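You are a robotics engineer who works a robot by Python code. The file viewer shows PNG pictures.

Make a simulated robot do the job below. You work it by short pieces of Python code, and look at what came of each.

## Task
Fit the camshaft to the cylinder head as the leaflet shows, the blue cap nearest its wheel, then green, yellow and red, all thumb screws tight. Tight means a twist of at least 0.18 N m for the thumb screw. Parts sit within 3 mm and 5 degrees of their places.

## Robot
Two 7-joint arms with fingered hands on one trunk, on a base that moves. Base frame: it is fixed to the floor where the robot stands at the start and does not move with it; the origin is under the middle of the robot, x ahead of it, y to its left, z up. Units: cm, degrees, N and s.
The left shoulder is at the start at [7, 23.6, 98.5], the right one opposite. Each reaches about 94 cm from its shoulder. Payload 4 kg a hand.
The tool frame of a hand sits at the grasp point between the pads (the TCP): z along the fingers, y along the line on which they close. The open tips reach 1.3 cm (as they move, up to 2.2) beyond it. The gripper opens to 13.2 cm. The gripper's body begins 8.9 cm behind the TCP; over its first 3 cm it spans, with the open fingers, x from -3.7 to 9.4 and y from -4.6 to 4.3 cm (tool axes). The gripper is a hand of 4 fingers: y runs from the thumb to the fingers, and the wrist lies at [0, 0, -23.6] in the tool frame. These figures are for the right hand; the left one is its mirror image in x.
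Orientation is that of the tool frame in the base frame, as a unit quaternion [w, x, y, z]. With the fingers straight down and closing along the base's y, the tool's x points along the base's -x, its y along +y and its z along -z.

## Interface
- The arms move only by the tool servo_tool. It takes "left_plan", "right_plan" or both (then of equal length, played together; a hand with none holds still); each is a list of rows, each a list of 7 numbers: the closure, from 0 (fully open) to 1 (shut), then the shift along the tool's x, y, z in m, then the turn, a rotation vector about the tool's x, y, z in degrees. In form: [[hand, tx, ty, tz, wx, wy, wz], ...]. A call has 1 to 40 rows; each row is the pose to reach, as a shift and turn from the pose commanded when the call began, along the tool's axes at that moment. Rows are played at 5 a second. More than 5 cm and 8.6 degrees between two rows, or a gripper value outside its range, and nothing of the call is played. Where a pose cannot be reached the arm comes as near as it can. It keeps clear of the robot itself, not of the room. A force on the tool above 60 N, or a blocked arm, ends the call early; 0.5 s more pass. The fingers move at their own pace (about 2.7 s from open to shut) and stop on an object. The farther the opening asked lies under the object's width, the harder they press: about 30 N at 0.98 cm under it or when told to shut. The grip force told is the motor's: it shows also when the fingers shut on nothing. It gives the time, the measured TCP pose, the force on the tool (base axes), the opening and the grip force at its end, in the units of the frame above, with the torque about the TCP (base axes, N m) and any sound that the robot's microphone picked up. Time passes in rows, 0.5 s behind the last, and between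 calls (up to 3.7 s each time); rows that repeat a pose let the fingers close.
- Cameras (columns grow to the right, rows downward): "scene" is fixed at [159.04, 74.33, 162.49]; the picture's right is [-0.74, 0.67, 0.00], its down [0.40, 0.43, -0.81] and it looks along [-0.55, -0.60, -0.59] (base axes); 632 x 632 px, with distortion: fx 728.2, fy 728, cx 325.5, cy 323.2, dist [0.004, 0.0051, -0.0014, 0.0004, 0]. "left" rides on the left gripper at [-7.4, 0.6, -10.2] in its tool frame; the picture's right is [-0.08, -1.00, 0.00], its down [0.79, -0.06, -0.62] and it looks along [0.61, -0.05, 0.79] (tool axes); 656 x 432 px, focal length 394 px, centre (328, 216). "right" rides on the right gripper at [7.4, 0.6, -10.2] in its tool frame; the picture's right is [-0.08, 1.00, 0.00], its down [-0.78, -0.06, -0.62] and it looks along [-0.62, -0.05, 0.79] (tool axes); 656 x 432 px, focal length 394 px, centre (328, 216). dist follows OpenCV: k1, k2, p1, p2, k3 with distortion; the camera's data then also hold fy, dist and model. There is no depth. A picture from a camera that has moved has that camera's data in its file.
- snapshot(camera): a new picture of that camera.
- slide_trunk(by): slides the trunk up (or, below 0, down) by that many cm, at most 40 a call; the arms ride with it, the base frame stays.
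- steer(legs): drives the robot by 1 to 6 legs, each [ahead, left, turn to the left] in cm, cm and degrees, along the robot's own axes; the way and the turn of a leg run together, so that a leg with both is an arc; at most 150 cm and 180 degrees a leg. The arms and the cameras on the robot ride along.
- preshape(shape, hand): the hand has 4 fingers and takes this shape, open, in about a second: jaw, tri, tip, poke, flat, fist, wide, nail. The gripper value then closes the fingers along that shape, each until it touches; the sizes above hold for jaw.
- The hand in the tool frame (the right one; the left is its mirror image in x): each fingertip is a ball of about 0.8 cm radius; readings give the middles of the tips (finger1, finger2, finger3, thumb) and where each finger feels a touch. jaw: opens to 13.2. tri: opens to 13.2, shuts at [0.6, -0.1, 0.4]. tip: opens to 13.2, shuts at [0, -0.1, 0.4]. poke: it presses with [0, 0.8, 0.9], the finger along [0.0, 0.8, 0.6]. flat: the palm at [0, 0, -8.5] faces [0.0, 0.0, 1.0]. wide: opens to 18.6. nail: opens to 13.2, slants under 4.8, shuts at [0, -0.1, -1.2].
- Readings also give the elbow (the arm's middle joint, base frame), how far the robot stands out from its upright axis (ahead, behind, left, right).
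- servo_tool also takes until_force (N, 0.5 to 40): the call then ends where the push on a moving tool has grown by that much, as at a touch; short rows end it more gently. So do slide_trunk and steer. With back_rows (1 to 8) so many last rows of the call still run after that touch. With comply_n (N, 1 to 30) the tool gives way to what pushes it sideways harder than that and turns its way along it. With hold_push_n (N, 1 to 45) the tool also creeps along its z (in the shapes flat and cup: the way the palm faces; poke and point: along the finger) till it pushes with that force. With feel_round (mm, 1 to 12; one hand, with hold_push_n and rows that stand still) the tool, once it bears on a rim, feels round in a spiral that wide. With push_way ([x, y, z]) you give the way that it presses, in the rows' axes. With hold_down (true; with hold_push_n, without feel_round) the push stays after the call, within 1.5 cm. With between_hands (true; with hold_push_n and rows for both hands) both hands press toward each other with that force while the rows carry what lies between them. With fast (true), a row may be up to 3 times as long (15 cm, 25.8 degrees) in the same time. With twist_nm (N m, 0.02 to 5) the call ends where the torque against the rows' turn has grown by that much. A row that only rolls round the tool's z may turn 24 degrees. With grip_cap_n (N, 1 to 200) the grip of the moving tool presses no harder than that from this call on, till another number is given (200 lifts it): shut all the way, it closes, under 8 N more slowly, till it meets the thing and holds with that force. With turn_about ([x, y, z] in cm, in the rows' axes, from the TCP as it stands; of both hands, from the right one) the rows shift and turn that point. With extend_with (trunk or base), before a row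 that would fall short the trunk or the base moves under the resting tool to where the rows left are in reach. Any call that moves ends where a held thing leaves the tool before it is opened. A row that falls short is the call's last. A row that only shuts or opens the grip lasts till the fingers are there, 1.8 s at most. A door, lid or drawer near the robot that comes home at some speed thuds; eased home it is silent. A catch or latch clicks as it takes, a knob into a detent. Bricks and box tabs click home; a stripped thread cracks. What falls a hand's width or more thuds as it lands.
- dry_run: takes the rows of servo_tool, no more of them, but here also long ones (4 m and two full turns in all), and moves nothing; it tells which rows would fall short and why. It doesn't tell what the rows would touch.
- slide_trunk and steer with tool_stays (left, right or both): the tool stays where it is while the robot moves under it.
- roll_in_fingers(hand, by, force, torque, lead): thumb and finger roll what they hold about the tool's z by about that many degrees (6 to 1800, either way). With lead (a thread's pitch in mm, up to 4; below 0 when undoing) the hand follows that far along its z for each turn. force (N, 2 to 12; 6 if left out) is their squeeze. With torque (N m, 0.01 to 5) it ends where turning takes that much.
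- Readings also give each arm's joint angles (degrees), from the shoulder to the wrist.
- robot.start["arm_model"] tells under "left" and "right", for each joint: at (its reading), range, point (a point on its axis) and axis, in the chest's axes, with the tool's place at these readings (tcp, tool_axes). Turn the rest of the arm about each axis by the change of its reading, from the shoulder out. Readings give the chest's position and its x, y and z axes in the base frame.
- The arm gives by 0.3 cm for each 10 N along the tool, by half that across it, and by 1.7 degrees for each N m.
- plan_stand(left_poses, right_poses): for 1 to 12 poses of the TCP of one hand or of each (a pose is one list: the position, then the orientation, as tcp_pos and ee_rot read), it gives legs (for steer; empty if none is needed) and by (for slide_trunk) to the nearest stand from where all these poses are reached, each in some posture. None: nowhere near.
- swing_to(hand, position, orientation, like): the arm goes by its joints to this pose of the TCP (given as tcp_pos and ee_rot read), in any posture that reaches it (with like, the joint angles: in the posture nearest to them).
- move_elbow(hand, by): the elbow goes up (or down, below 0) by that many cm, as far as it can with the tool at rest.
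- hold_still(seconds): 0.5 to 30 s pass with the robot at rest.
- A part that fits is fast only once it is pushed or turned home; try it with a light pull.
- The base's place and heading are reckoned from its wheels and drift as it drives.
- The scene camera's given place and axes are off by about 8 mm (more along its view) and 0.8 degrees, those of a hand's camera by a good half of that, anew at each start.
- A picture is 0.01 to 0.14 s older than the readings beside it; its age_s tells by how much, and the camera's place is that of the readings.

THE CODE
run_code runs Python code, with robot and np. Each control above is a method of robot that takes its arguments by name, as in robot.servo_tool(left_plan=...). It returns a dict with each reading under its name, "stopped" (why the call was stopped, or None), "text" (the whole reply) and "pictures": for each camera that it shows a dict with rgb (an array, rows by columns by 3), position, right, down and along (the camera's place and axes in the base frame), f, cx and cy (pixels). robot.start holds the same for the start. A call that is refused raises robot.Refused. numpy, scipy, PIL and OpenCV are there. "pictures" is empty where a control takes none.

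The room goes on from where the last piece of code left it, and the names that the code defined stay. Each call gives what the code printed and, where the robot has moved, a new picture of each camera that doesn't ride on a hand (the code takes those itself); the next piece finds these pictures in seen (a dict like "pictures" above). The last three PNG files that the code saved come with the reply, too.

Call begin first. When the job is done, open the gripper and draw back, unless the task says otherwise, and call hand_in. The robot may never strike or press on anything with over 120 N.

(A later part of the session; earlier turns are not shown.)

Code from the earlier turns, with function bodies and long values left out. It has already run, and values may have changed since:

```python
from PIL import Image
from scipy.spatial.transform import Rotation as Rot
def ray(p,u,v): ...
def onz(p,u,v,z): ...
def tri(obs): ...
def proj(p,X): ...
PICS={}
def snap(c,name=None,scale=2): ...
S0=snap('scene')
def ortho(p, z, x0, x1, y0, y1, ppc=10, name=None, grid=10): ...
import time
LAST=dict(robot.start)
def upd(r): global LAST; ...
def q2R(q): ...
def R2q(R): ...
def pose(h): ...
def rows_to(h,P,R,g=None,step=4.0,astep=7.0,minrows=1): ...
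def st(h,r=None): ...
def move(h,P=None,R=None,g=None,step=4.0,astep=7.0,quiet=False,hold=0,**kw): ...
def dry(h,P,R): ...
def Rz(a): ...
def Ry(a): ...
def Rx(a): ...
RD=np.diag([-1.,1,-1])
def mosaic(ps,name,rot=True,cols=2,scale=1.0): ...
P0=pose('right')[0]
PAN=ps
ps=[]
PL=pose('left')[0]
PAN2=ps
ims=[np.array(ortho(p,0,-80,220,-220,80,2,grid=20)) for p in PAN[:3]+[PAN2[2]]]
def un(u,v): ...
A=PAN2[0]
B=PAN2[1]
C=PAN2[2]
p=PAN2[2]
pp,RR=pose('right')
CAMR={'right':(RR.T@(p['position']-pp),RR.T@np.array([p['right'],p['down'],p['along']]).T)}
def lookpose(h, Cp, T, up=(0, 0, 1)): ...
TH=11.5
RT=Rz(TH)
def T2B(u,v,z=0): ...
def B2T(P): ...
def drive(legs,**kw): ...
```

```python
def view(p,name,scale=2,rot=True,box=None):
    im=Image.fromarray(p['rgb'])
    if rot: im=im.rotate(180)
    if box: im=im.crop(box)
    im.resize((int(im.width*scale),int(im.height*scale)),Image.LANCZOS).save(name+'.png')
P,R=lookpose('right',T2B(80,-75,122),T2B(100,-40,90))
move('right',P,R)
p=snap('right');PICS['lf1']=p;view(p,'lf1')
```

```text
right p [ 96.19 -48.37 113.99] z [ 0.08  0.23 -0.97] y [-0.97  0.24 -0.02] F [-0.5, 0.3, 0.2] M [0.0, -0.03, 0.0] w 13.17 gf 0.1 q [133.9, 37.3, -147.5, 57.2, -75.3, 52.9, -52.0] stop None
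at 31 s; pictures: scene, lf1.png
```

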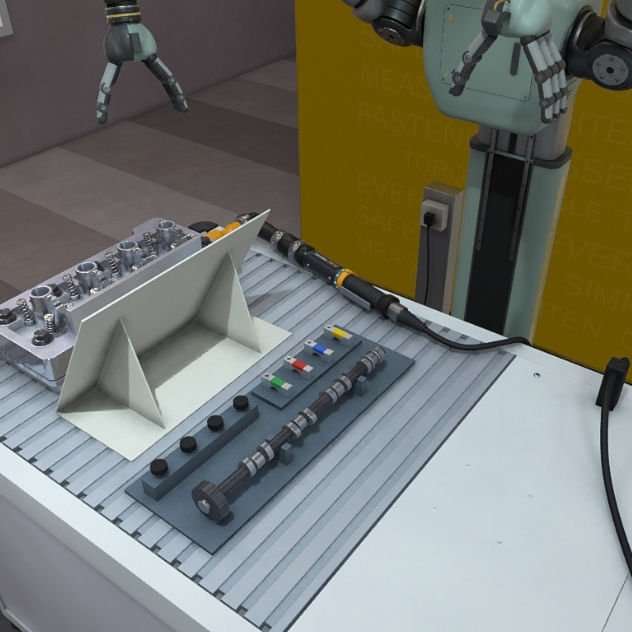

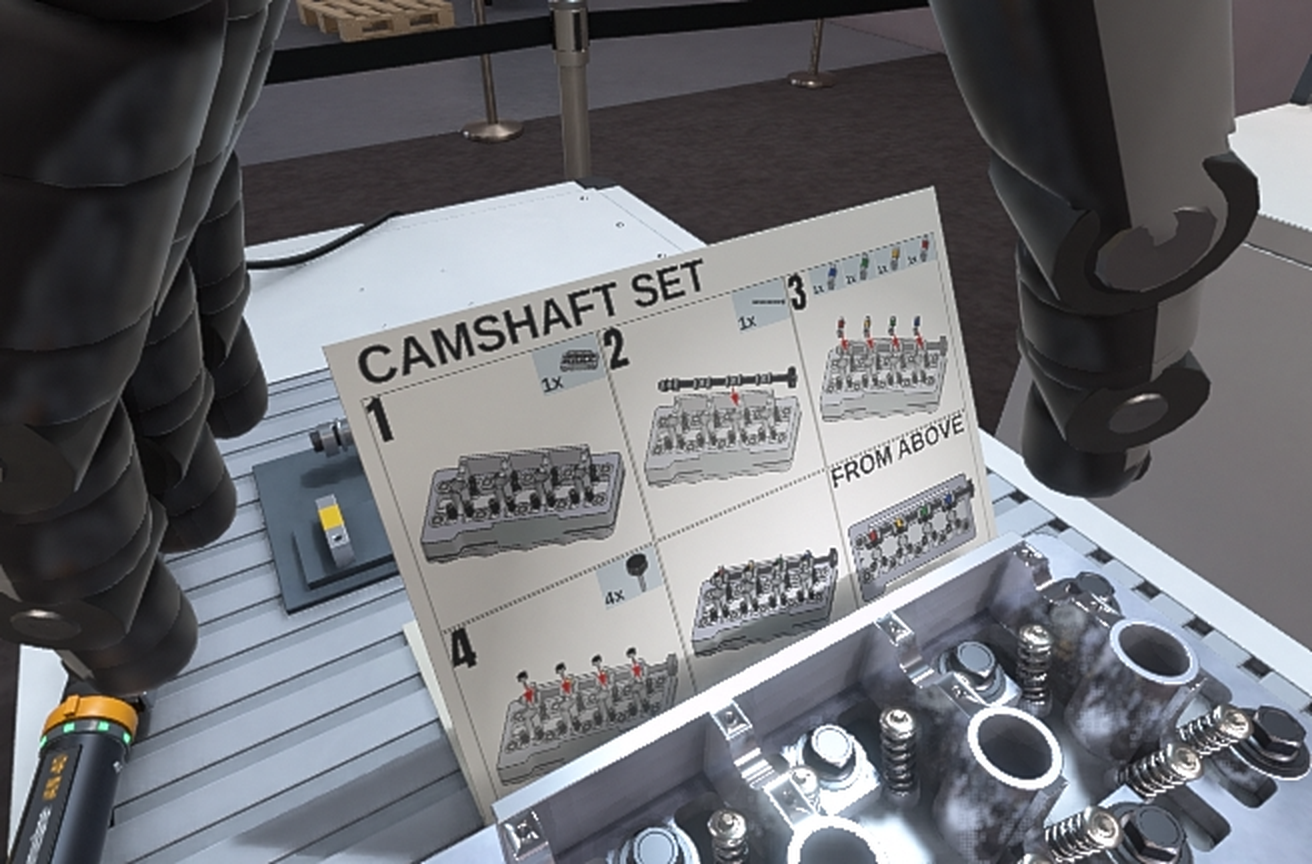

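```python
def go_look(h,Cp,T,up=(0,0,1),name=None,force=False,scale=2):
    P,R=lookpose(h,Cp,T,up)
    t=dry(h,P,R)
    if 'every row' not in t and not force:
        print('NOT',B2T(P),t.split('\n')[0]);return None
    move(h,P,R,hold=1)
    p=snap(h)
    if name: PICS[name]=p;view(p,name,scale)
    return p
V=T2B(0,1,0);U=T2B(1,0,0)
go_look('right',T2B(80,-75,124),T2B(95,-58,90),up=U+0.7*V,name='h1')
go_look('right',T2B(75,-58,124),T2B(97,-58,90),name='h2')
```

```text
NOT [ 84.39 -69.9  113.3 ] right hand would fall short: row 2, 3, 4, 5 (row 2: joint 3, 5 at its end (1 is at the shoulder); short by 0.8 cm and 7.0 degrees; the last pose is in reach with the trunk moved by 20.0 cm; with extend_with the robot looks for a place from which the rows are in reach)
right p [ 91.84 -40.53 112.89] z [-0.08 -0.02 -1.  ] y [-0.28  0.96  0.01] F [-0.4, -0.5, 0.1] M [-0.01, 0.01, 0.04] w 13.17 gf 0.0 q [132.9, 25.8, -144.7, 65.3, -84.7, 48.8, 16.2] stop None
at 33 s; pictures: scene, h2.png
```

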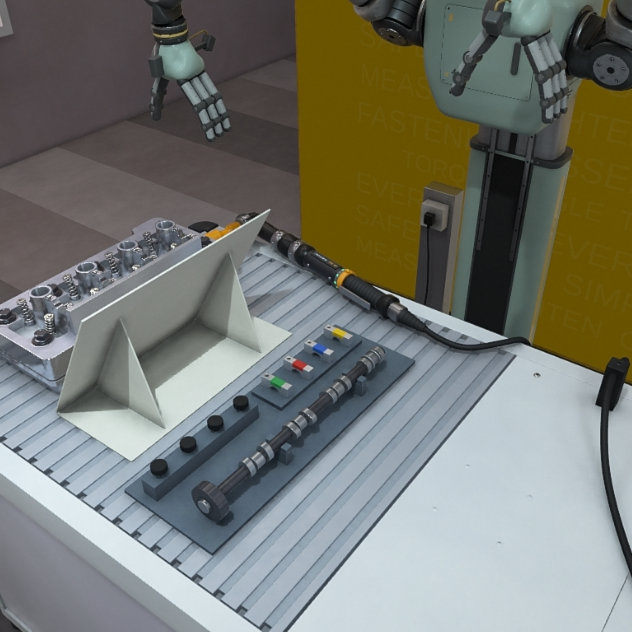

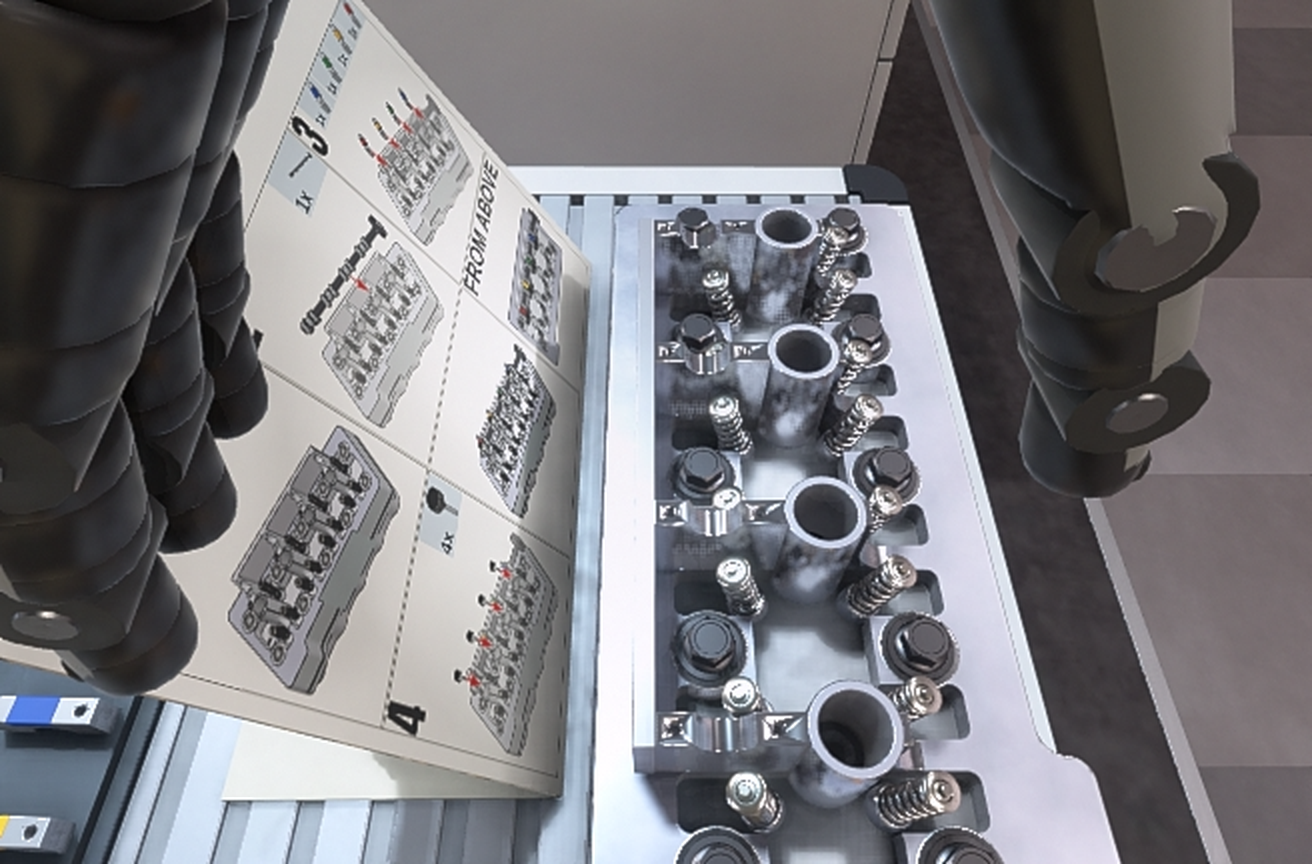

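```python
AM=robot.start['arm_model']
def rod(a,t):
    K=np.array([[0,-a[2],a[1]],[a[2],0,-a[0]],[-a[1],a[0],0]])
    return np.eye(3)+np.sin(t)*K+(1-np.cos(t))*K@K
AMN={h:dict(at=np.array(m['at']),rng=np.array(m['range']),pt=np.array(m['point']),ax=np.array([np.array(a)/np.linalg.norm(a) for a in m['axis']]),tcp=np.array(m['tcp']),R=np.array(m['tool_axes']).T) for h,m in AM.items()}
def fk(h,q,full=False):
    m=AMN[h];R=np.eye(3);t=np.zeros(3);pts=[];axs=[]
    for i in range(7):
        pts.append(R@m['pt'][i]+t);axs.append(R@m['ax'][i])
        Ri=rod(m['ax'][i],np.radians(q[i]-m['at'][i]))
        t=t+R@(m['pt'][i]-Ri@m['pt'][i]);R=R@Ri
    if full: return R@m['tcp']+t,R@m['R'],np.array(pts),np.array(axs)
    return R@m['tcp']+t,R@m['R']
def chest(): return np.array(LAST['chest position']),np.array(LAST['chest axes']).T
for h in('left','right'):
    c,Rc=chest();p,R=fk(h,LAST[h+'_joint angles']);print(c+Rc@p,pose(h)[0],np.degrees(Rot.from_matrix((Rc@R).T@pose(h)[1]).magnitude()))
    print(fk(h,np.zeros(7),True))
def ik(h,P,R,q0,it=60,margin=3,center=0.0):
    m=AMN[h];q=np.array(q0,float);lo=m['rng'][:,0]+margin;hi=m['rng'][:,1]-margin
    q=np.clip(q,lo,hi)
    for k in range(it):
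        p,Rr,pts,axs=fk(h,q,True)
        e=np.r_[(P-p)/30,Rot.from_matrix(R@Rr.T).as_rotvec()]
        if np.linalg.norm(e)<1e-3:break
        J=np.vstack([np.cross(axs,p-pts).T/30,axs.T])
        free=np.ones(7,bool)
        for _ in range(3):
            Jf=J*free;dq=np.degrees(Jf.T@np.linalg.solve(Jf@Jf.T+2e-3*np.eye(6),e))
            bad=((q<=lo+1e-6)&(dq<0))|((q>=hi-1e-6)&(dq>0))
            if not bad.any():break
            free&=~bad
        s=np.abs(dq).max()
        if s>20:dq*=20/s
        q=np.clip(q+dq,lo,hi)
    return q,np.linalg.norm(e)
rng_=np.random.default_rng(0)
def iks(h,P,R,n=30,margin=3):
    m=AMN[h];out=[]
    for k in range(n):
        q,e=ik(h,P,R,rng_.uniform(m['rng'][:,0],m['rng'][:,1]),margin=margin)
        if e<2e-3: out.append(q)
    return out
t0=time.time()
for q in iks('right',np.array([62,-25,-30.]),RD): print(q,fk('right',q,True)[2][3])
print(time.time()-t0)
```

```text
[ 72.1   14.03 127.13] [ 72.53  14.17 126.99] 0.21237914815180448
(array([  6.99,  23.55, -94.18]), array([[-0.,  1.,  0.],
       [ 1.,  0., -0.],
       [-0.,  0., -1.]]), array([[  6.69,  16.24,   0.05],
       [  6.69,  23.56,   0.05],
       [  6.72,  23.56, -10.37],
       [  9.95,  23.56, -34.67],
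       [  6.89,  23.56, -62.7 ],
       [  6.92,  23.55, -70.55],
       [  6.93,  23.55, -76.05]]), array([[ 0., -1.,  0.],
       [ 1., -0.,  0.],
       [-0.,  0.,  1.],
       [ 0., -1., -0.],
       [ 1., -0.,  0.],
       [ 0., -1.,  0.],
       [-0.,  0.,  1.]]))
[ 91.6  -40.71 113.19] [ 91.84 -40.53 112.89] 0.26466833716824667
(array([  7.  , -23.56, -94.2 ]), array([[ 0.,  1.,  0.],
       [ 1., -0., -0.],
       [-0.,  0., -1.]]), array([[  6.69, -16.22,   0.05],
       [  6.69, -23.54,   0.05],
       [  6.73, -23.54, -10.37],
       [  9.94, -23.55, -34.68],
       [  6.9 , -23.55, -62.72],
       [  6.93, -23.55, -70.57],
       [  6.94, -23.56, -76.07]]), array([[ 0., -1.,  0.],
       [-1.,  0., -0.],
       [ 0., -0., -1.],
       [-0., -1.,  0.],
       [-1.,  0., -0.],
       [-0., -1.,  0.],
       [ 0., -0., -1.]]))
[118.55 -18.82 144.    81.9   49.48  32.52 118.15] [ 37.27 -14.08  13.92]
[ 118.43   22.13 -144.     81.55  -51.18   31.84   57.8 ] [ 36.77 -34.92  13.57]
[118.56 -18.83 144.    81.9   49.47  32.52 118.15] [ 37.26 -14.08  13.92]
[118.56 -18.83 144.    81.92  49.47  32.51 118.14] [ 37.26 -14.07  13.93]
1.6061692237854004
at 33 s; pictures: none, as the robot has not moved
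```

```python
def u2(u,v,s=2): return 655.5-(u+0.5)/s+0.0,431.5-(v+0.5)/s
def triT(obs):
    X,e=tri(obs);return B2T(X),e
L=PICS['lf1'];H=PICS['h2']
print('pads wall',triT([(L,*u2(522,830)),(H,*u2(673,729))]),triT([(L,*u2(731,719)),(H,*u2(669,514))]),triT([(L,*u2(896,627)),(H,*u2(667,352))]),triT([(L,*u2(1028,553)),(H,*u2(665,227))]))
print('tubes',triT([(L,*u2(1014,748)),(H,*u2(803,350))]),triT([(L,*u2(1153,651)),(H,*u2(786,227))]))
for n,(u,v) in dict(s1=(241,402),s2=(215,422),s3=(188,443),s4=(159,466)).items(): print(n,[B2T(onz(S0,u,v,z)) for z in (80,81.5)])
print('shaft',[B2T(onz(S0,u,v,79)) for u,v in((381,352),(204,505))])
P,R=lookpose('right',T2B(75,-58,135),T2B(200,-50,70))
print(dry('right',P,R))
move('right',P,R);p=snap('right');PICS['far1']=p;view(p,'far1')
```

```text
pads wall (array([ 82.98, -58.87,  89.25]), [0.17, 0.17]) (array([ 93.46, -58.74,  88.7 ]), [0.11, 0.11]) (array([103.91, -58.66,  88.7 ]), [0.07, 0.07]) (array([114.2 , -58.57,  88.75]), [0.1, 0.1])
tubes (array([103.76, -66.42,  88.94]), [0.21, 0.21]) (array([114.08, -66.33,  88.88]), [0.13, 0.13])
s1 [array([105.28, -24.19,  80.  ]), array([106.47, -23.  ,  81.5 ])]
s2 [array([111.41, -24.39,  80.  ]), array([112.49, -23.2 ,  81.5 ])]
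s3 [array([117.42, -24.55,  80.  ]), array([118.38, -23.35,  81.5 ])]
s4 [array([123.5 , -24.64,  80.  ]), array([124.36, -23.44,  81.5 ])]
shaft [array([ 78.83, -13.18,  79.  ]), array([124.39, -14.53,  79.  ])]
every row is in reach
right fingertips at the last pose, as now bent (base frame): [[91.5, -32.7, 127.2], [93.5, -32.0, 128.1], [95.4, -31.3, 129.1], [98.4, -46.1, 128.7]]
right p [ 96.08 -38.75 128.87] z [ 0.39  0.1  -0.91] y [-0.33  0.94 -0.03] F [-0.6, -0.9, 0.1] M [-0.01, 0.01, 0.02] w 13.17 gf 0.1 q [150.9, 34.1, -137.2, 74.7, -73.6, 36.1, 25.3] stop None
at 35 s; pictures: scene, far1.png
```

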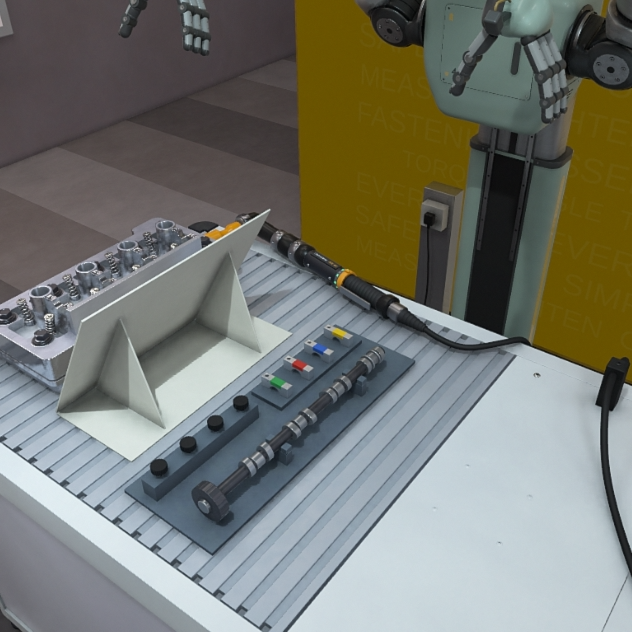

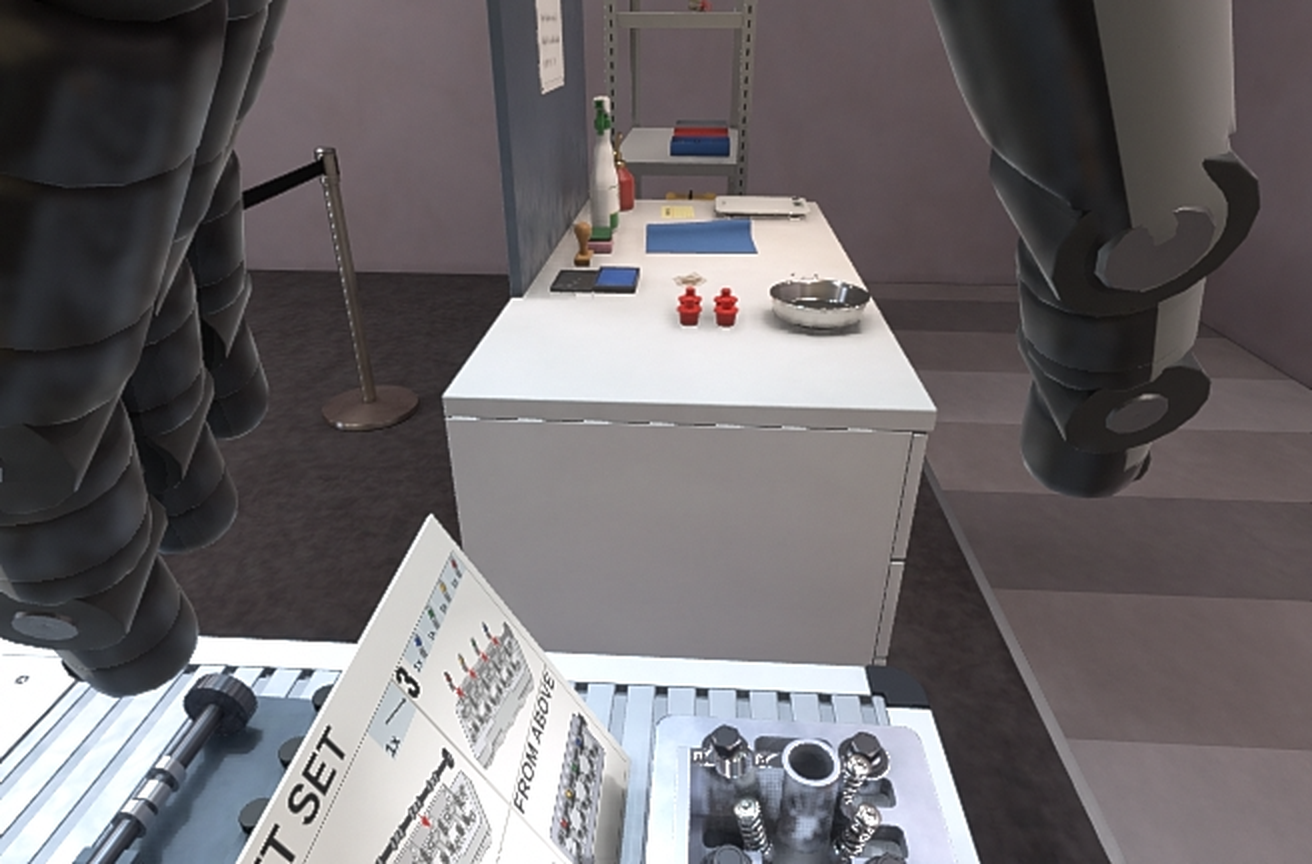

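```python
F=PICS['far1']
print(triT([(A,*un(210,193)),(F,*u2(444,396))]),triT([(A,*un(380,172)),(F,*u2(936,410))]))
for nm,p,pts in (('far edge',F,[(200,637),(548,653),(865,666)]),('right edge',F,[(930,700),(990,860)])):
    print(nm,[B2T(onz(p,*u2(*q),75)) for q in pts])
print('near edge',[B2T(onz(C,*un(u,v-432),75)) for u,v in((160,838),(400,775),(520,738))])
print('near floor',[B2T(onz(C,*un(u,v-432),0)) for u,v in((310,862),(440,826))])
print('carpet',[B2T(onz(F,*u2(*q),0)) for q in [(935,470),(1100,860)]])
```

```text
(array([162.28, -25.72,  93.18]), [0.23, 0.23]) (array([161.75, -85.61,  93.61]), [0.25, 0.25])
far edge [array([137.29,  -4.21,  75.  ]), array([137.54, -42.47,  75.  ]), array([137.98, -75.84,  75.  ])]
right edge [array([133.75, -81.51,  75.  ]), array([117.03, -82.29,  75.  ])]
near edge [array([ 57.33, -12.21,  75.  ]), array([ 56.35, -50.11,  75.  ]), array([ 56.67, -72.63,  75.  ])]
near floor [array([ 61.16, -33.53,   0.  ]), array([ 59.61, -77.35,   0.  ])]
carpet [array([ 308.85, -137.  ,    0.  ]), array([ 170.29, -132.69,    0.  ])]
at 35 s; pictures: none, as the robot has not moved
```

```python
def marg(h,q):
    r=AMN[h]['rng'];return np.minimum(q-r[:,0],r[:,1]-q)
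for (u,dv,dz) in [(83,7,-35),(98,7,-35),(114,7,-35),(114,7,-25),(120,7,-25),(123,7,-24)]:
    P=np.array([dv,-(u-30.5),dz]);
    for yaw in (-90,):
        s=iks('right',P,Rz(yaw)@RD,n=25)
        s.sort(key=lambda q:-np.delete(marg('right',q),[3,6]).min())
        print(u,dv,dz,yaw,len(s))
        for q in s[:5]: print('   ',q.round(),fk('right',q,True)[2][3].round())
```

```text
83 7 -35 -90 17
    [115.  36.  98. 137.  60.  -2.  99.] [ 31. -47.  11.]
    [ 98.  34.  98. 136.  76.  -5. 100.] [ 33. -46.   3.]
    [ -1. 139. -89. 138.  -0.   1.  91.] [  7. -48.  24.]
    [ 13. 139. -91. 138. -12.   1.  89.] [  1. -48.  24.]
    [ 30. 140. -94. 138. -28.   1.  87.] [ -6. -48.  21.]
98 7 -35 -90 10
    [151.  48.  93. 110.  28.  19. 102.] [ 17. -51.  18.]
    [110.  46.  96. 106.  66.   8. 117.] [ 27. -51.   7.]
    [ -2. 132. -89. 110.   1.  21.  91.] [  7. -52.  21.]
    [-49. 133. -85. 108.  47.  15. 110.] [ 23. -51.  14.]
    [-50. 133. -85. 108.  48.  14. 111.] [ 23. -51.  13.]
114 7 -35 -90 6
    [ 35. 113. -91.  66. -45.  37.  58.] [  0. -57.   9.]
    [ -1. 116. -89.  71.   1.  44.  91.] [  7. -56.  12.]
    [127.  68.  95.  61.  59.  30. 133.] [ 15. -57.   6.]
    [166.  65.  91.  70.  18.  43. 103.] [ 10. -56.  12.]
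    [166.  65.  91.  71.  17.  43. 102.] [ 10. -56.  12.]
114 7 -25 -90 10
    [-21. 124. -97.  70.  41.  47. 118.] [ 12. -54.  16.]
    [ 18. 124. -82.  71. -39.  48.  64.] [  2. -54.  16.]
    [-20. 124. -97.  71.  40.  48. 117.] [ 12. -54.  16.]
    [  1. 127. -89.  75.  -3.  52.  89.] [  6. -53.  18.]
    [140.  61.  78.  61.  70.  35. 138.] [ 15. -56.  11.]
120 7 -25 -90 7
    [  1. 103. -64.  28. -66.  61.  34.] [  8. -58.   5.]
    [  57.   82.   29.    5.   71.  -94. -154.] [ 11. -58.   1.]
    [163.  80. 130.  19. -70.  66.  28.] [ 10. -58.   3.]
    [-46.  82. 142.   8. -72. -97. -25.] [  3. -58.  -0.]
    [166.  80. 128.  20. -70.  65.  29.] [  9. -58.   3.]
123 7 -24 -90 20
    [   2.  106. -100.   31.   27.   73.  113.] [  6. -58.   6.]
    [ -2. 107. -83.  35. -17.  72.  76.] [  7. -58.   7.]
    [-15. 101. -66.  21. -40.  77.  55.] [  9. -58.   3.]
    [-16. 101. -65.  20. -40.  77.  55.] [  9. -58.   3.]
    [-23.  99. -60.  17. -42.  79.  53.] [  9. -58.   2.]
at 35 s; pictures: none, as the robot has not moved
```

```python
def base(): 
    b=LAST['robot x, y, heading'];t=B2T([b[0],b[1],0]);return np.array([t[0],t[1],b[2]-TH])
move('right',T2B(72,-46,128),RT@RD)
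drive([[0,0,90]])
print(base(),LAST['stands out'])
c,Rc=chest()
Pw=T2B(85,-15,122);Rw=RT@RD
q,e=ik('right',Rc.T@(Pw-c),Rc.T@Rw,[0,130,-90,100,0,30,90]);print(q,e)
```

```text
right p [ 79.34 -30.89 128.02] z [-0. -0. -1.] y [-0.2   0.98  0.  ] F [-0.8, 0.3, 0.0] M [0.03, -0.02, 0.02] w 13.17 gf 0.0 q [161.0, 19.2, -144.5, 88.7, -81.4, 63.4, 40.8] stop None
base [25.64, -16.73, 102.0] T [ 21.79 -21.51] stop None
[ 21.79 -21.51  90.5 ] [62.0, 28.8, 39.1, 41.2]
[ -28.58  144.   -125.1    90.75   81.     48.92  125.68] 0.29670963533455647
at 41 s; pictures: scene
```

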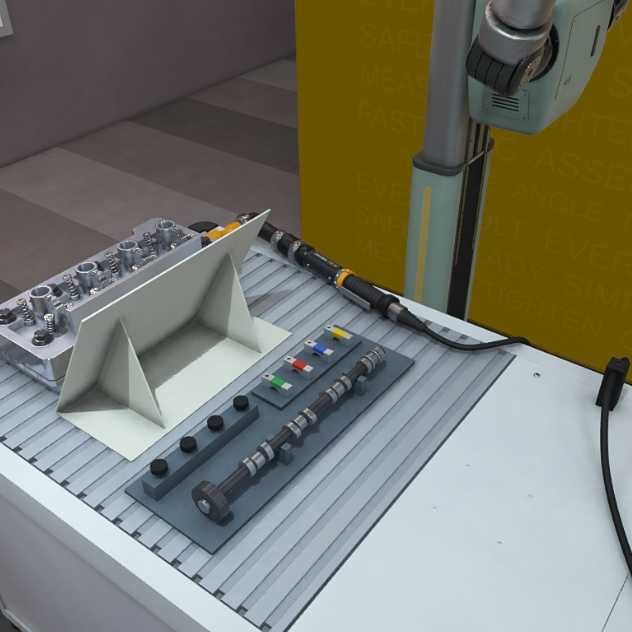

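```python
r=upd(robot.slide_trunk(by=12))
c,Rc=chest();print(c)
Pw=T2B(92,-15,120);Rw=RT@RD
q1,e=ik('right',Rc.T@(Pw-c),Rc.T@Rw,[0,130,-90,100,0,30,90]);print(q1,e)
q0=np.array(LAST['right_joint angles'])
for s in np.linspace(0,1,9):
    p,R,pts,_=fk('right',q0+s*(q1-q0),True)
    print(round(s,2),B2T(c+Rc@p),B2T(Rc@R[:,2]),B2T(c+Rc@pts[3]))
```

```text
[ 25.55 -16.45 135.38]
[ -39.11  143.72 -112.11  100.4    68.55   35.53  118.77] 6.060307450579729e-05
0.0 [ 45.76  28.1  140.18] [-0.  0. -1.] [ 54.71  -0.91 166.19]
0.12 [ 44.84  30.75 121.41] [-0.33 -0.25 -0.91] [ 63.11   8.26 155.1 ]
0.25 [ 44.6   26.45 104.79] [-0.63 -0.33 -0.7 ] [ 70.33   9.06 141.83]
0.38 [47.49 17.6  92.19] [-0.83 -0.2  -0.52] [ 75.82   2.15 132.13]
0.5 [54.94  5.38 84.58] [-0.86  0.04 -0.51] [ 79.16  -8.26 129.98]
0.62 [66.39 -8.78 84.21] [-0.71  0.21 -0.67] [ 80.06 -16.38 135.69]
0.75 [ 79.04 -20.38  92.86] [-0.44  0.22 -0.87] [ 78.4  -17.6  145.72]
0.88 [ 88.84 -23.18 107.59] [-0.17  0.12 -0.98] [ 74.27 -10.69 154.39]
1.0 [ 92.01 -15.   120.  ] [ 0. -0. -1.] [ 67.99   1.58 156.54]
at 44 s; pictures: scene
```

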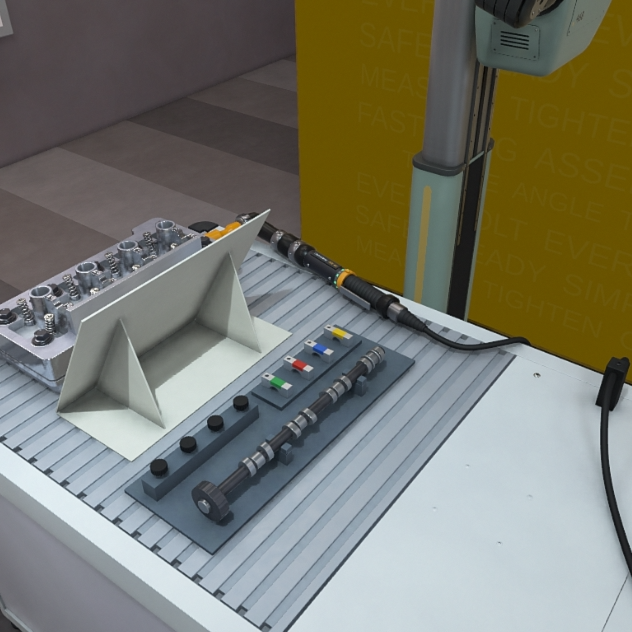

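```python
def swing_q(h,q):
    c,Rc=chest();p,R=fk(h,q)
    try:
        r=upd(robot.swing_to(hand=h,position=[float(x) for x in c+Rc@p],orientation=R2q(Rc@R),like=[float(x) for x in q]));st(h);return True
    except robot.Refused as e: print('refused',e);return False
def simpath(h,qs):
    c,Rc=chest()
    for q0,q1 in zip(qs[:-1],qs[1:]):
        q0=np.array(q0,float);q1=np.array(q1,float)
        for s in np.linspace(0,1,5):
            p,R,pts,_=fk(h,q0+s*(q1-q0),True)
            print(round(s,2),B2T(c+Rc@p),B2T(Rc@R[:,2]),B2T(c+Rc@pts[3]))
        print()
WP=[LAST['right_joint angles'],[135,40,-140,55,-40,35,40],[95,80,-130,25,-10,15,40],[40,105,-100,30,0,30,70],[0,122,-90,70,0,52,90]]
simpath('right',WP)
```

```text
0.0 [ 45.76  28.1  140.18] [-0.  0. -1.] [ 54.71  -0.91 166.19]
0.25 [ 47.47  36.58 139.54] [-0.12  0.16 -0.98] [ 57.65   2.05 163.6 ]
0.5 [ 50.94  44.86 139.14] [-0.2   0.34 -0.92] [ 60.5    4.46 160.53]
0.75 [ 56.85  52.32 138.84] [-0.23  0.52 -0.82] [ 63.24   6.24 157.1 ]
1.0 [ 65.5   58.1  138.46] [-0.18  0.7  -0.69] [ 65.83   7.32 153.43]

0.0 [ 65.5   58.1  138.46] [-0.18  0.7  -0.69] [ 65.83   7.32 153.43]
0.25 [ 79.83  58.29 130.9 ] [-0.07  0.77 -0.63] [ 70.3    6.87 147.24]
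0.5 [ 96.1   52.77 122.9 ] [ 0.14  0.79 -0.59] [ 74.05   4.38 141.54]
0.75 [112.38  40.76 116.66] [ 0.4   0.72 -0.56] [ 76.96   0.11 136.99]
1.0 [126.4   22.94 114.84] [ 0.67  0.56 -0.49] [ 78.95  -5.46 134.12]

0.0 [126.4   22.94 114.84] [ 0.67  0.56 -0.49] [ 78.95  -5.46 134.12]
0.25 [127.91  13.92 109.97] [ 0.66  0.5  -0.56] [ 79.69  -9.4  132.99]
0.5 [129.42   4.8  109.26] [ 0.66  0.44 -0.61] [ 80.06 -13.27 133.67]
0.75 [130.73  -2.97 112.36] [ 0.68  0.38 -0.63] [ 80.05 -16.42 136.02]
1.0 [131.58  -8.12 118.47] [ 0.7   0.34 -0.63] [ 79.63 -18.27 139.66]

0.0 [131.58  -8.12 118.47] [ 0.7   0.34 -0.63] [ 79.63 -18.27 139.66]
0.25 [126.68  -8.56 114.55] [ 0.55  0.31 -0.78] [ 79.1  -18.61 142.58]
0.5 [120.78  -9.73 111.4 ] [ 0.38  0.24 -0.89] [ 78.38 -18.01 145.64]
0.75 [114.02 -11.5  109.15] [ 0.19  0.13 -0.97] [ 77.46 -16.47 148.58]
1.0 [106.56 -13.75 107.9 ] [-0. -0. -1.] [ 76.36 -14.01 151.15]
at 44 s; pictures: none, as the robot has not moved
```

```python
for q in WP[1:]:
    if not swing_q('right',q):break
print(B2T(pose('right')[0]))
p=snap('right');view(p,'a')
```

```text
right p [ 52.68  69.9  138.44] z [-0.32  0.64 -0.7 ] y [-0.95 -0.18  0.26] F [-0.4, 0.8, -1.2] M [-0.01, 0.01, 0.01] w 13.17 gf 0.1 q [134.1, 41.3, -135.2, 54.8, -44.7, 33.0, 36.5] stop None
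right p [119.66  47.62 114.54] z [ 0.55  0.68 -0.49] y [-0.7   0.69  0.17] F [0.3, 0.1, -1.0] M [0.03, 0.01, 0.0] w 13.17 gf 0.0 q [90.5, 80.9, -119.6, 25.1, -12.9, 13.9, 33.9] stop None
right p [130.6   18.27 118.17] z [ 0.62  0.47 -0.63] y [-0.39  0.88  0.27] F [1.1, -0.4, -0.5] M [0.0, 0.03, 0.04] w 13.17 gf 0.0 q [46.0, 105.0, -96.9, 29.7, -8.1, 29.5, 60.2] stop None
right p [107.37   7.64 108.08] z [-0.    0.01 -1.  ] y [-0.21  0.98  0.01] F [-0.4, 1.3, 0.3] M [-0.01, -0.02, 0.0] w 13.17 gf 0.1 q [2.4, 122.1, -90.2, 70.0, -3.1, 52.2, 87.4] stop None
[106.74 -13.92 108.08]
at 54 s; pictures: scene, a.png
```

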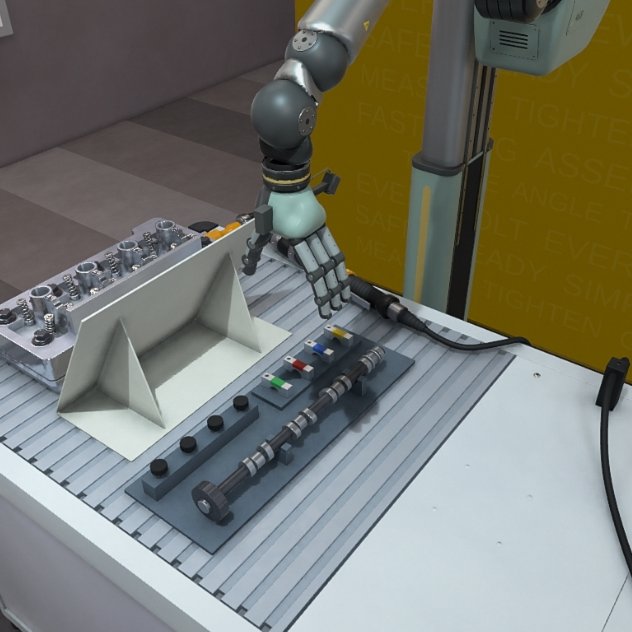

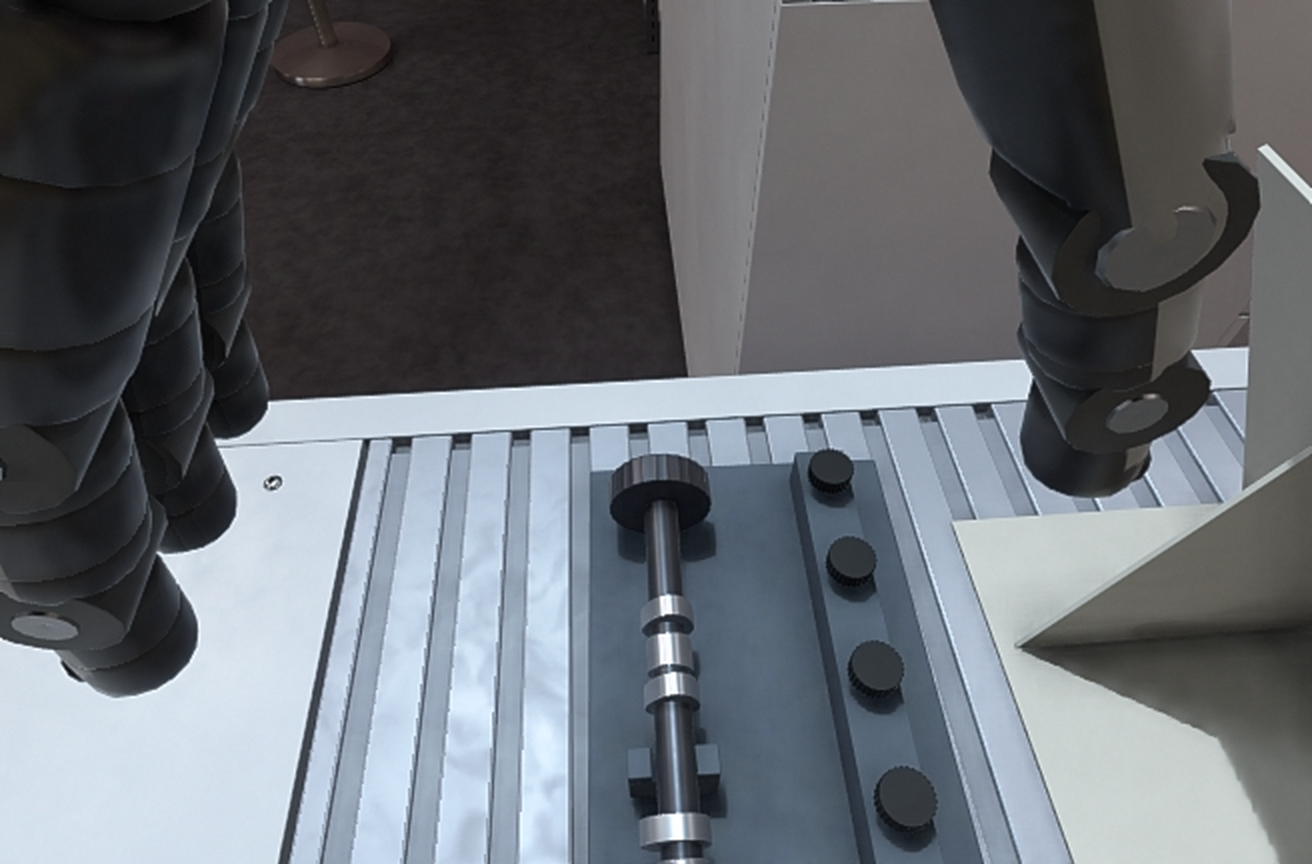

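```python
p=snap('left');PICS['gap']=p;view(p,'gap',rot=False)
```

```text
at 54 s; pictures: gap.png
```

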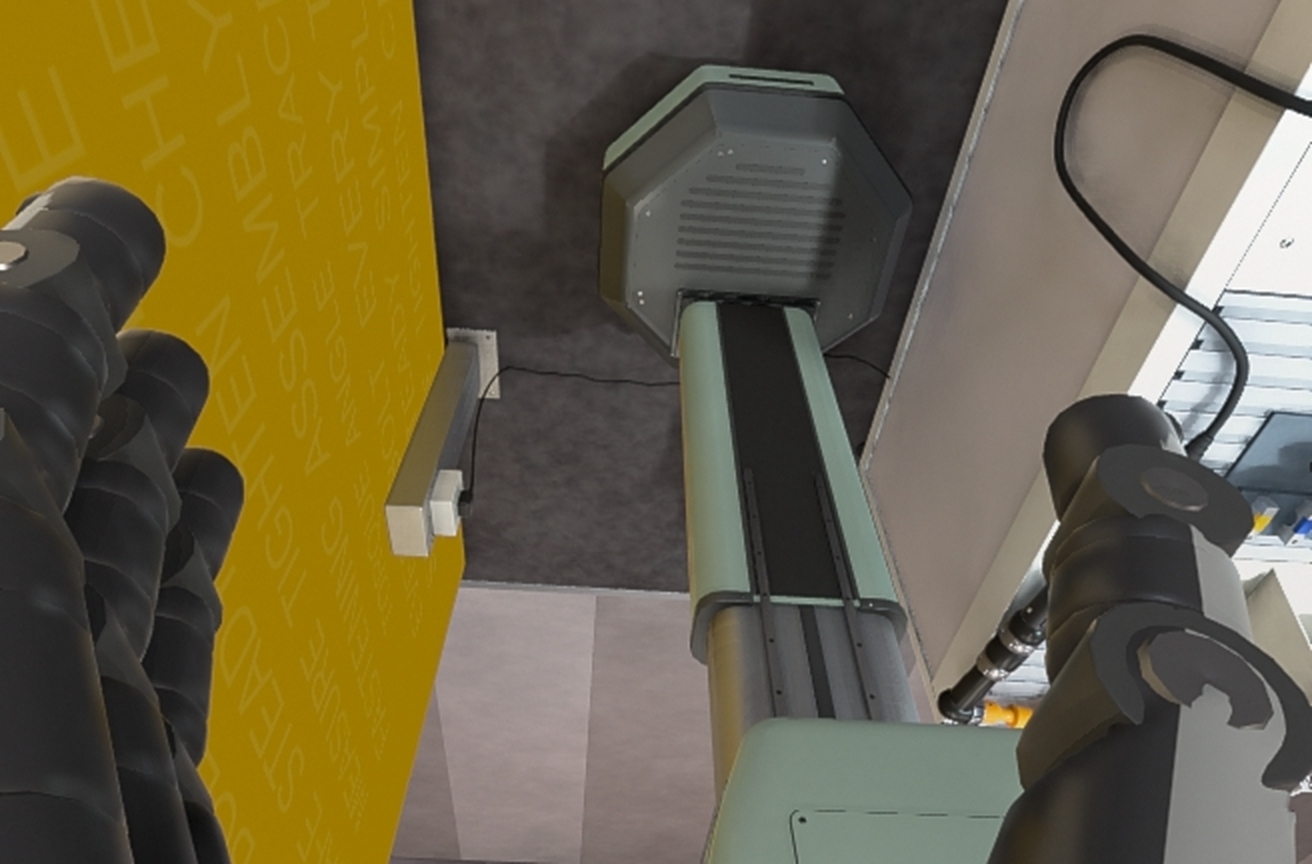

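```python
G=PICS['gap']
for z in (10,15,20,25):
    print(z,[B2T(onz(G,u/2,v/2,z))[:2] for u,v in((603,170),(600,290),(912,205),(880,315),(706,88),(845,97))])
for z in (0,8,12):
    print(z,[B2T(onz(G,u/2,v/2,z))[:2] for u,v in((1005,10),(920,270),(862,455))],[B2T(onz(C,*un(u,v-432),z))[:2] for u,v in((310,862),(440,826))])
print(base())
```

```text
10 [array([ -5.64, -13.31]), array([ -5.21, -37.15]), array([ 51., -15.]), array([ 51.11, -38.01]), array([10.92,  1.96]), array([34.4 ,  2.51])]
15 [array([ -5.46, -11.48]), array([ -5.04, -34.47]), array([ 49.15, -13.12]), array([ 49.25, -35.3 ]), array([10.51,  3.23]), array([33.15,  3.76])]
20 [array([-5.27, -9.66]), array([ -4.87, -31.79]), array([ 47.29, -11.24]), array([ 47.4 , -32.59]), array([10.1 ,  4.51]), array([31.89,  5.01])]
25 [array([-5.08, -7.84]), array([ -4.7 , -29.11]), array([45.44, -9.36]), array([ 45.54, -29.88]), array([9.69, 5.78]), array([30.64,  6.26])]
0 [array([60.65, 16.1 ]), array([ 60.32, -32.31]), array([ 60.59, -82.38])] [array([ 61.16, -33.53]), array([ 59.61, -77.35])]
8 [array([57.37, 17.24]), array([ 57.06, -28.57]), array([ 57.31, -75.95])] [array([ 59.77, -33.45]), array([ 58.31, -74.74])]
12 [array([55.73, 17.81]), array([ 55.43, -26.7 ]), array([ 55.67, -72.74])] [array([ 59.07, -33.41]), array([ 57.66, -73.44])]
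[ 21.79 -21.51  90.4 ]
at 54 s; pictures: none, as the robot has not moved
```

```python
drive([[0,-6.5,0]])
def TP(): return B2T(pose('right')[0])
def RY(yaw,pitch=0,roll=0): return RT@Rz(yaw)@Ry(pitch)@Rx(roll)@RD
def mv(u,v,z,yaw=None,pitch=0,roll=0,check=True,**kw):
    P=T2B(u,v,z);R=None if yaw is None else RY(yaw,pitch,roll)
    if check:
        t=dry('right',P,R)
        if 'every row' not in t: print('NOT',(u,v,z,yaw),t.split('\n')[0]);return None
    kw.setdefault('quiet',True);kw.setdefault('hold',1)
    return move('right',P,R,**kw)
def shot(name=None,show=False,scale=2):
    p=dict(snap('right'));p['tp'],p['tR']=pose('right');p['q']=LAST['right_joint angles'];p['base']=base();p['tips']=LAST['right_fingertips'];p['chest']=chest()
    if name:PICS[name]=p
    if show:view(p,name or 'a',scale)
    return p
CAL=[]
for a in [(100,-15,100,0,0,0),(90,-15,100,0,10,0),(85,-18,95,0,10,0),(92,-14,95,-45,0,0),(92,-12,95,-90,0,0),(100,-14,98,-90,0,0),(100,-16,95,-50,10,0),(103,-18,98,30,0,0),(95,-18,100,60,0,0),(92,-18,100,90,0,10)]:
    if mv(*a): CAL.append(shot());print(a,LAST['right_joint angles'])
mosaic(CAL[:6],'m1');mosaic(CAL[6:],'m2')
```

```text
base [32.04, -15.53, 101.9] T [ 28.3  -21.61] stop None
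(100, -15, 100, 0, 0, 0) [4.4, 128.8, -93.0, 102.5, -2.0, 26.0, 87.7]
(90, -15, 100, 0, 10, 0) [4.9, 132.1, -92.6, 114.0, -3.4, 27.8, 87.6]
(85, -18, 95, 0, 10, 0) [5.3, 126.4, -99.3, 120.2, 1.5, 16.0, 85.1]
(92, -14, 95, -45, 0, 0) [12.6, 125.9, -93.7, 114.0, -9.8, 11.2, 131.6]
(92, -12, 95, -90, 0, 0) [28.7, 125.8, -95.0, 114.3, -24.9, 8.8, 172.7]
(100, -14, 98, -90, 0, 0) [28.0, 125.8, -95.4, 99.9, -25.2, 22.4, 166.9]
(100, -16, 95, -50, 10, 0) [27.3, 120.7, -107.4, 91.1, -6.6, 33.9, 129.1]
(103, -18, 98, 30, 0, 0) [0.4, 122.7, -97.7, 93.9, 7.0, 28.5, 59.7]
(95, -18, 100, 60, 0, 0) [-7.0, 130.8, -97.0, 111.7, 13.2, 19.3, 30.0]
(92, -18, 100, 90, 0, 10) [-12.0, 129.3, -96.3, 109.6, 18.8, 29.8, 3.0]
at 72 s; pictures: scene, m1.png, m2.png
```

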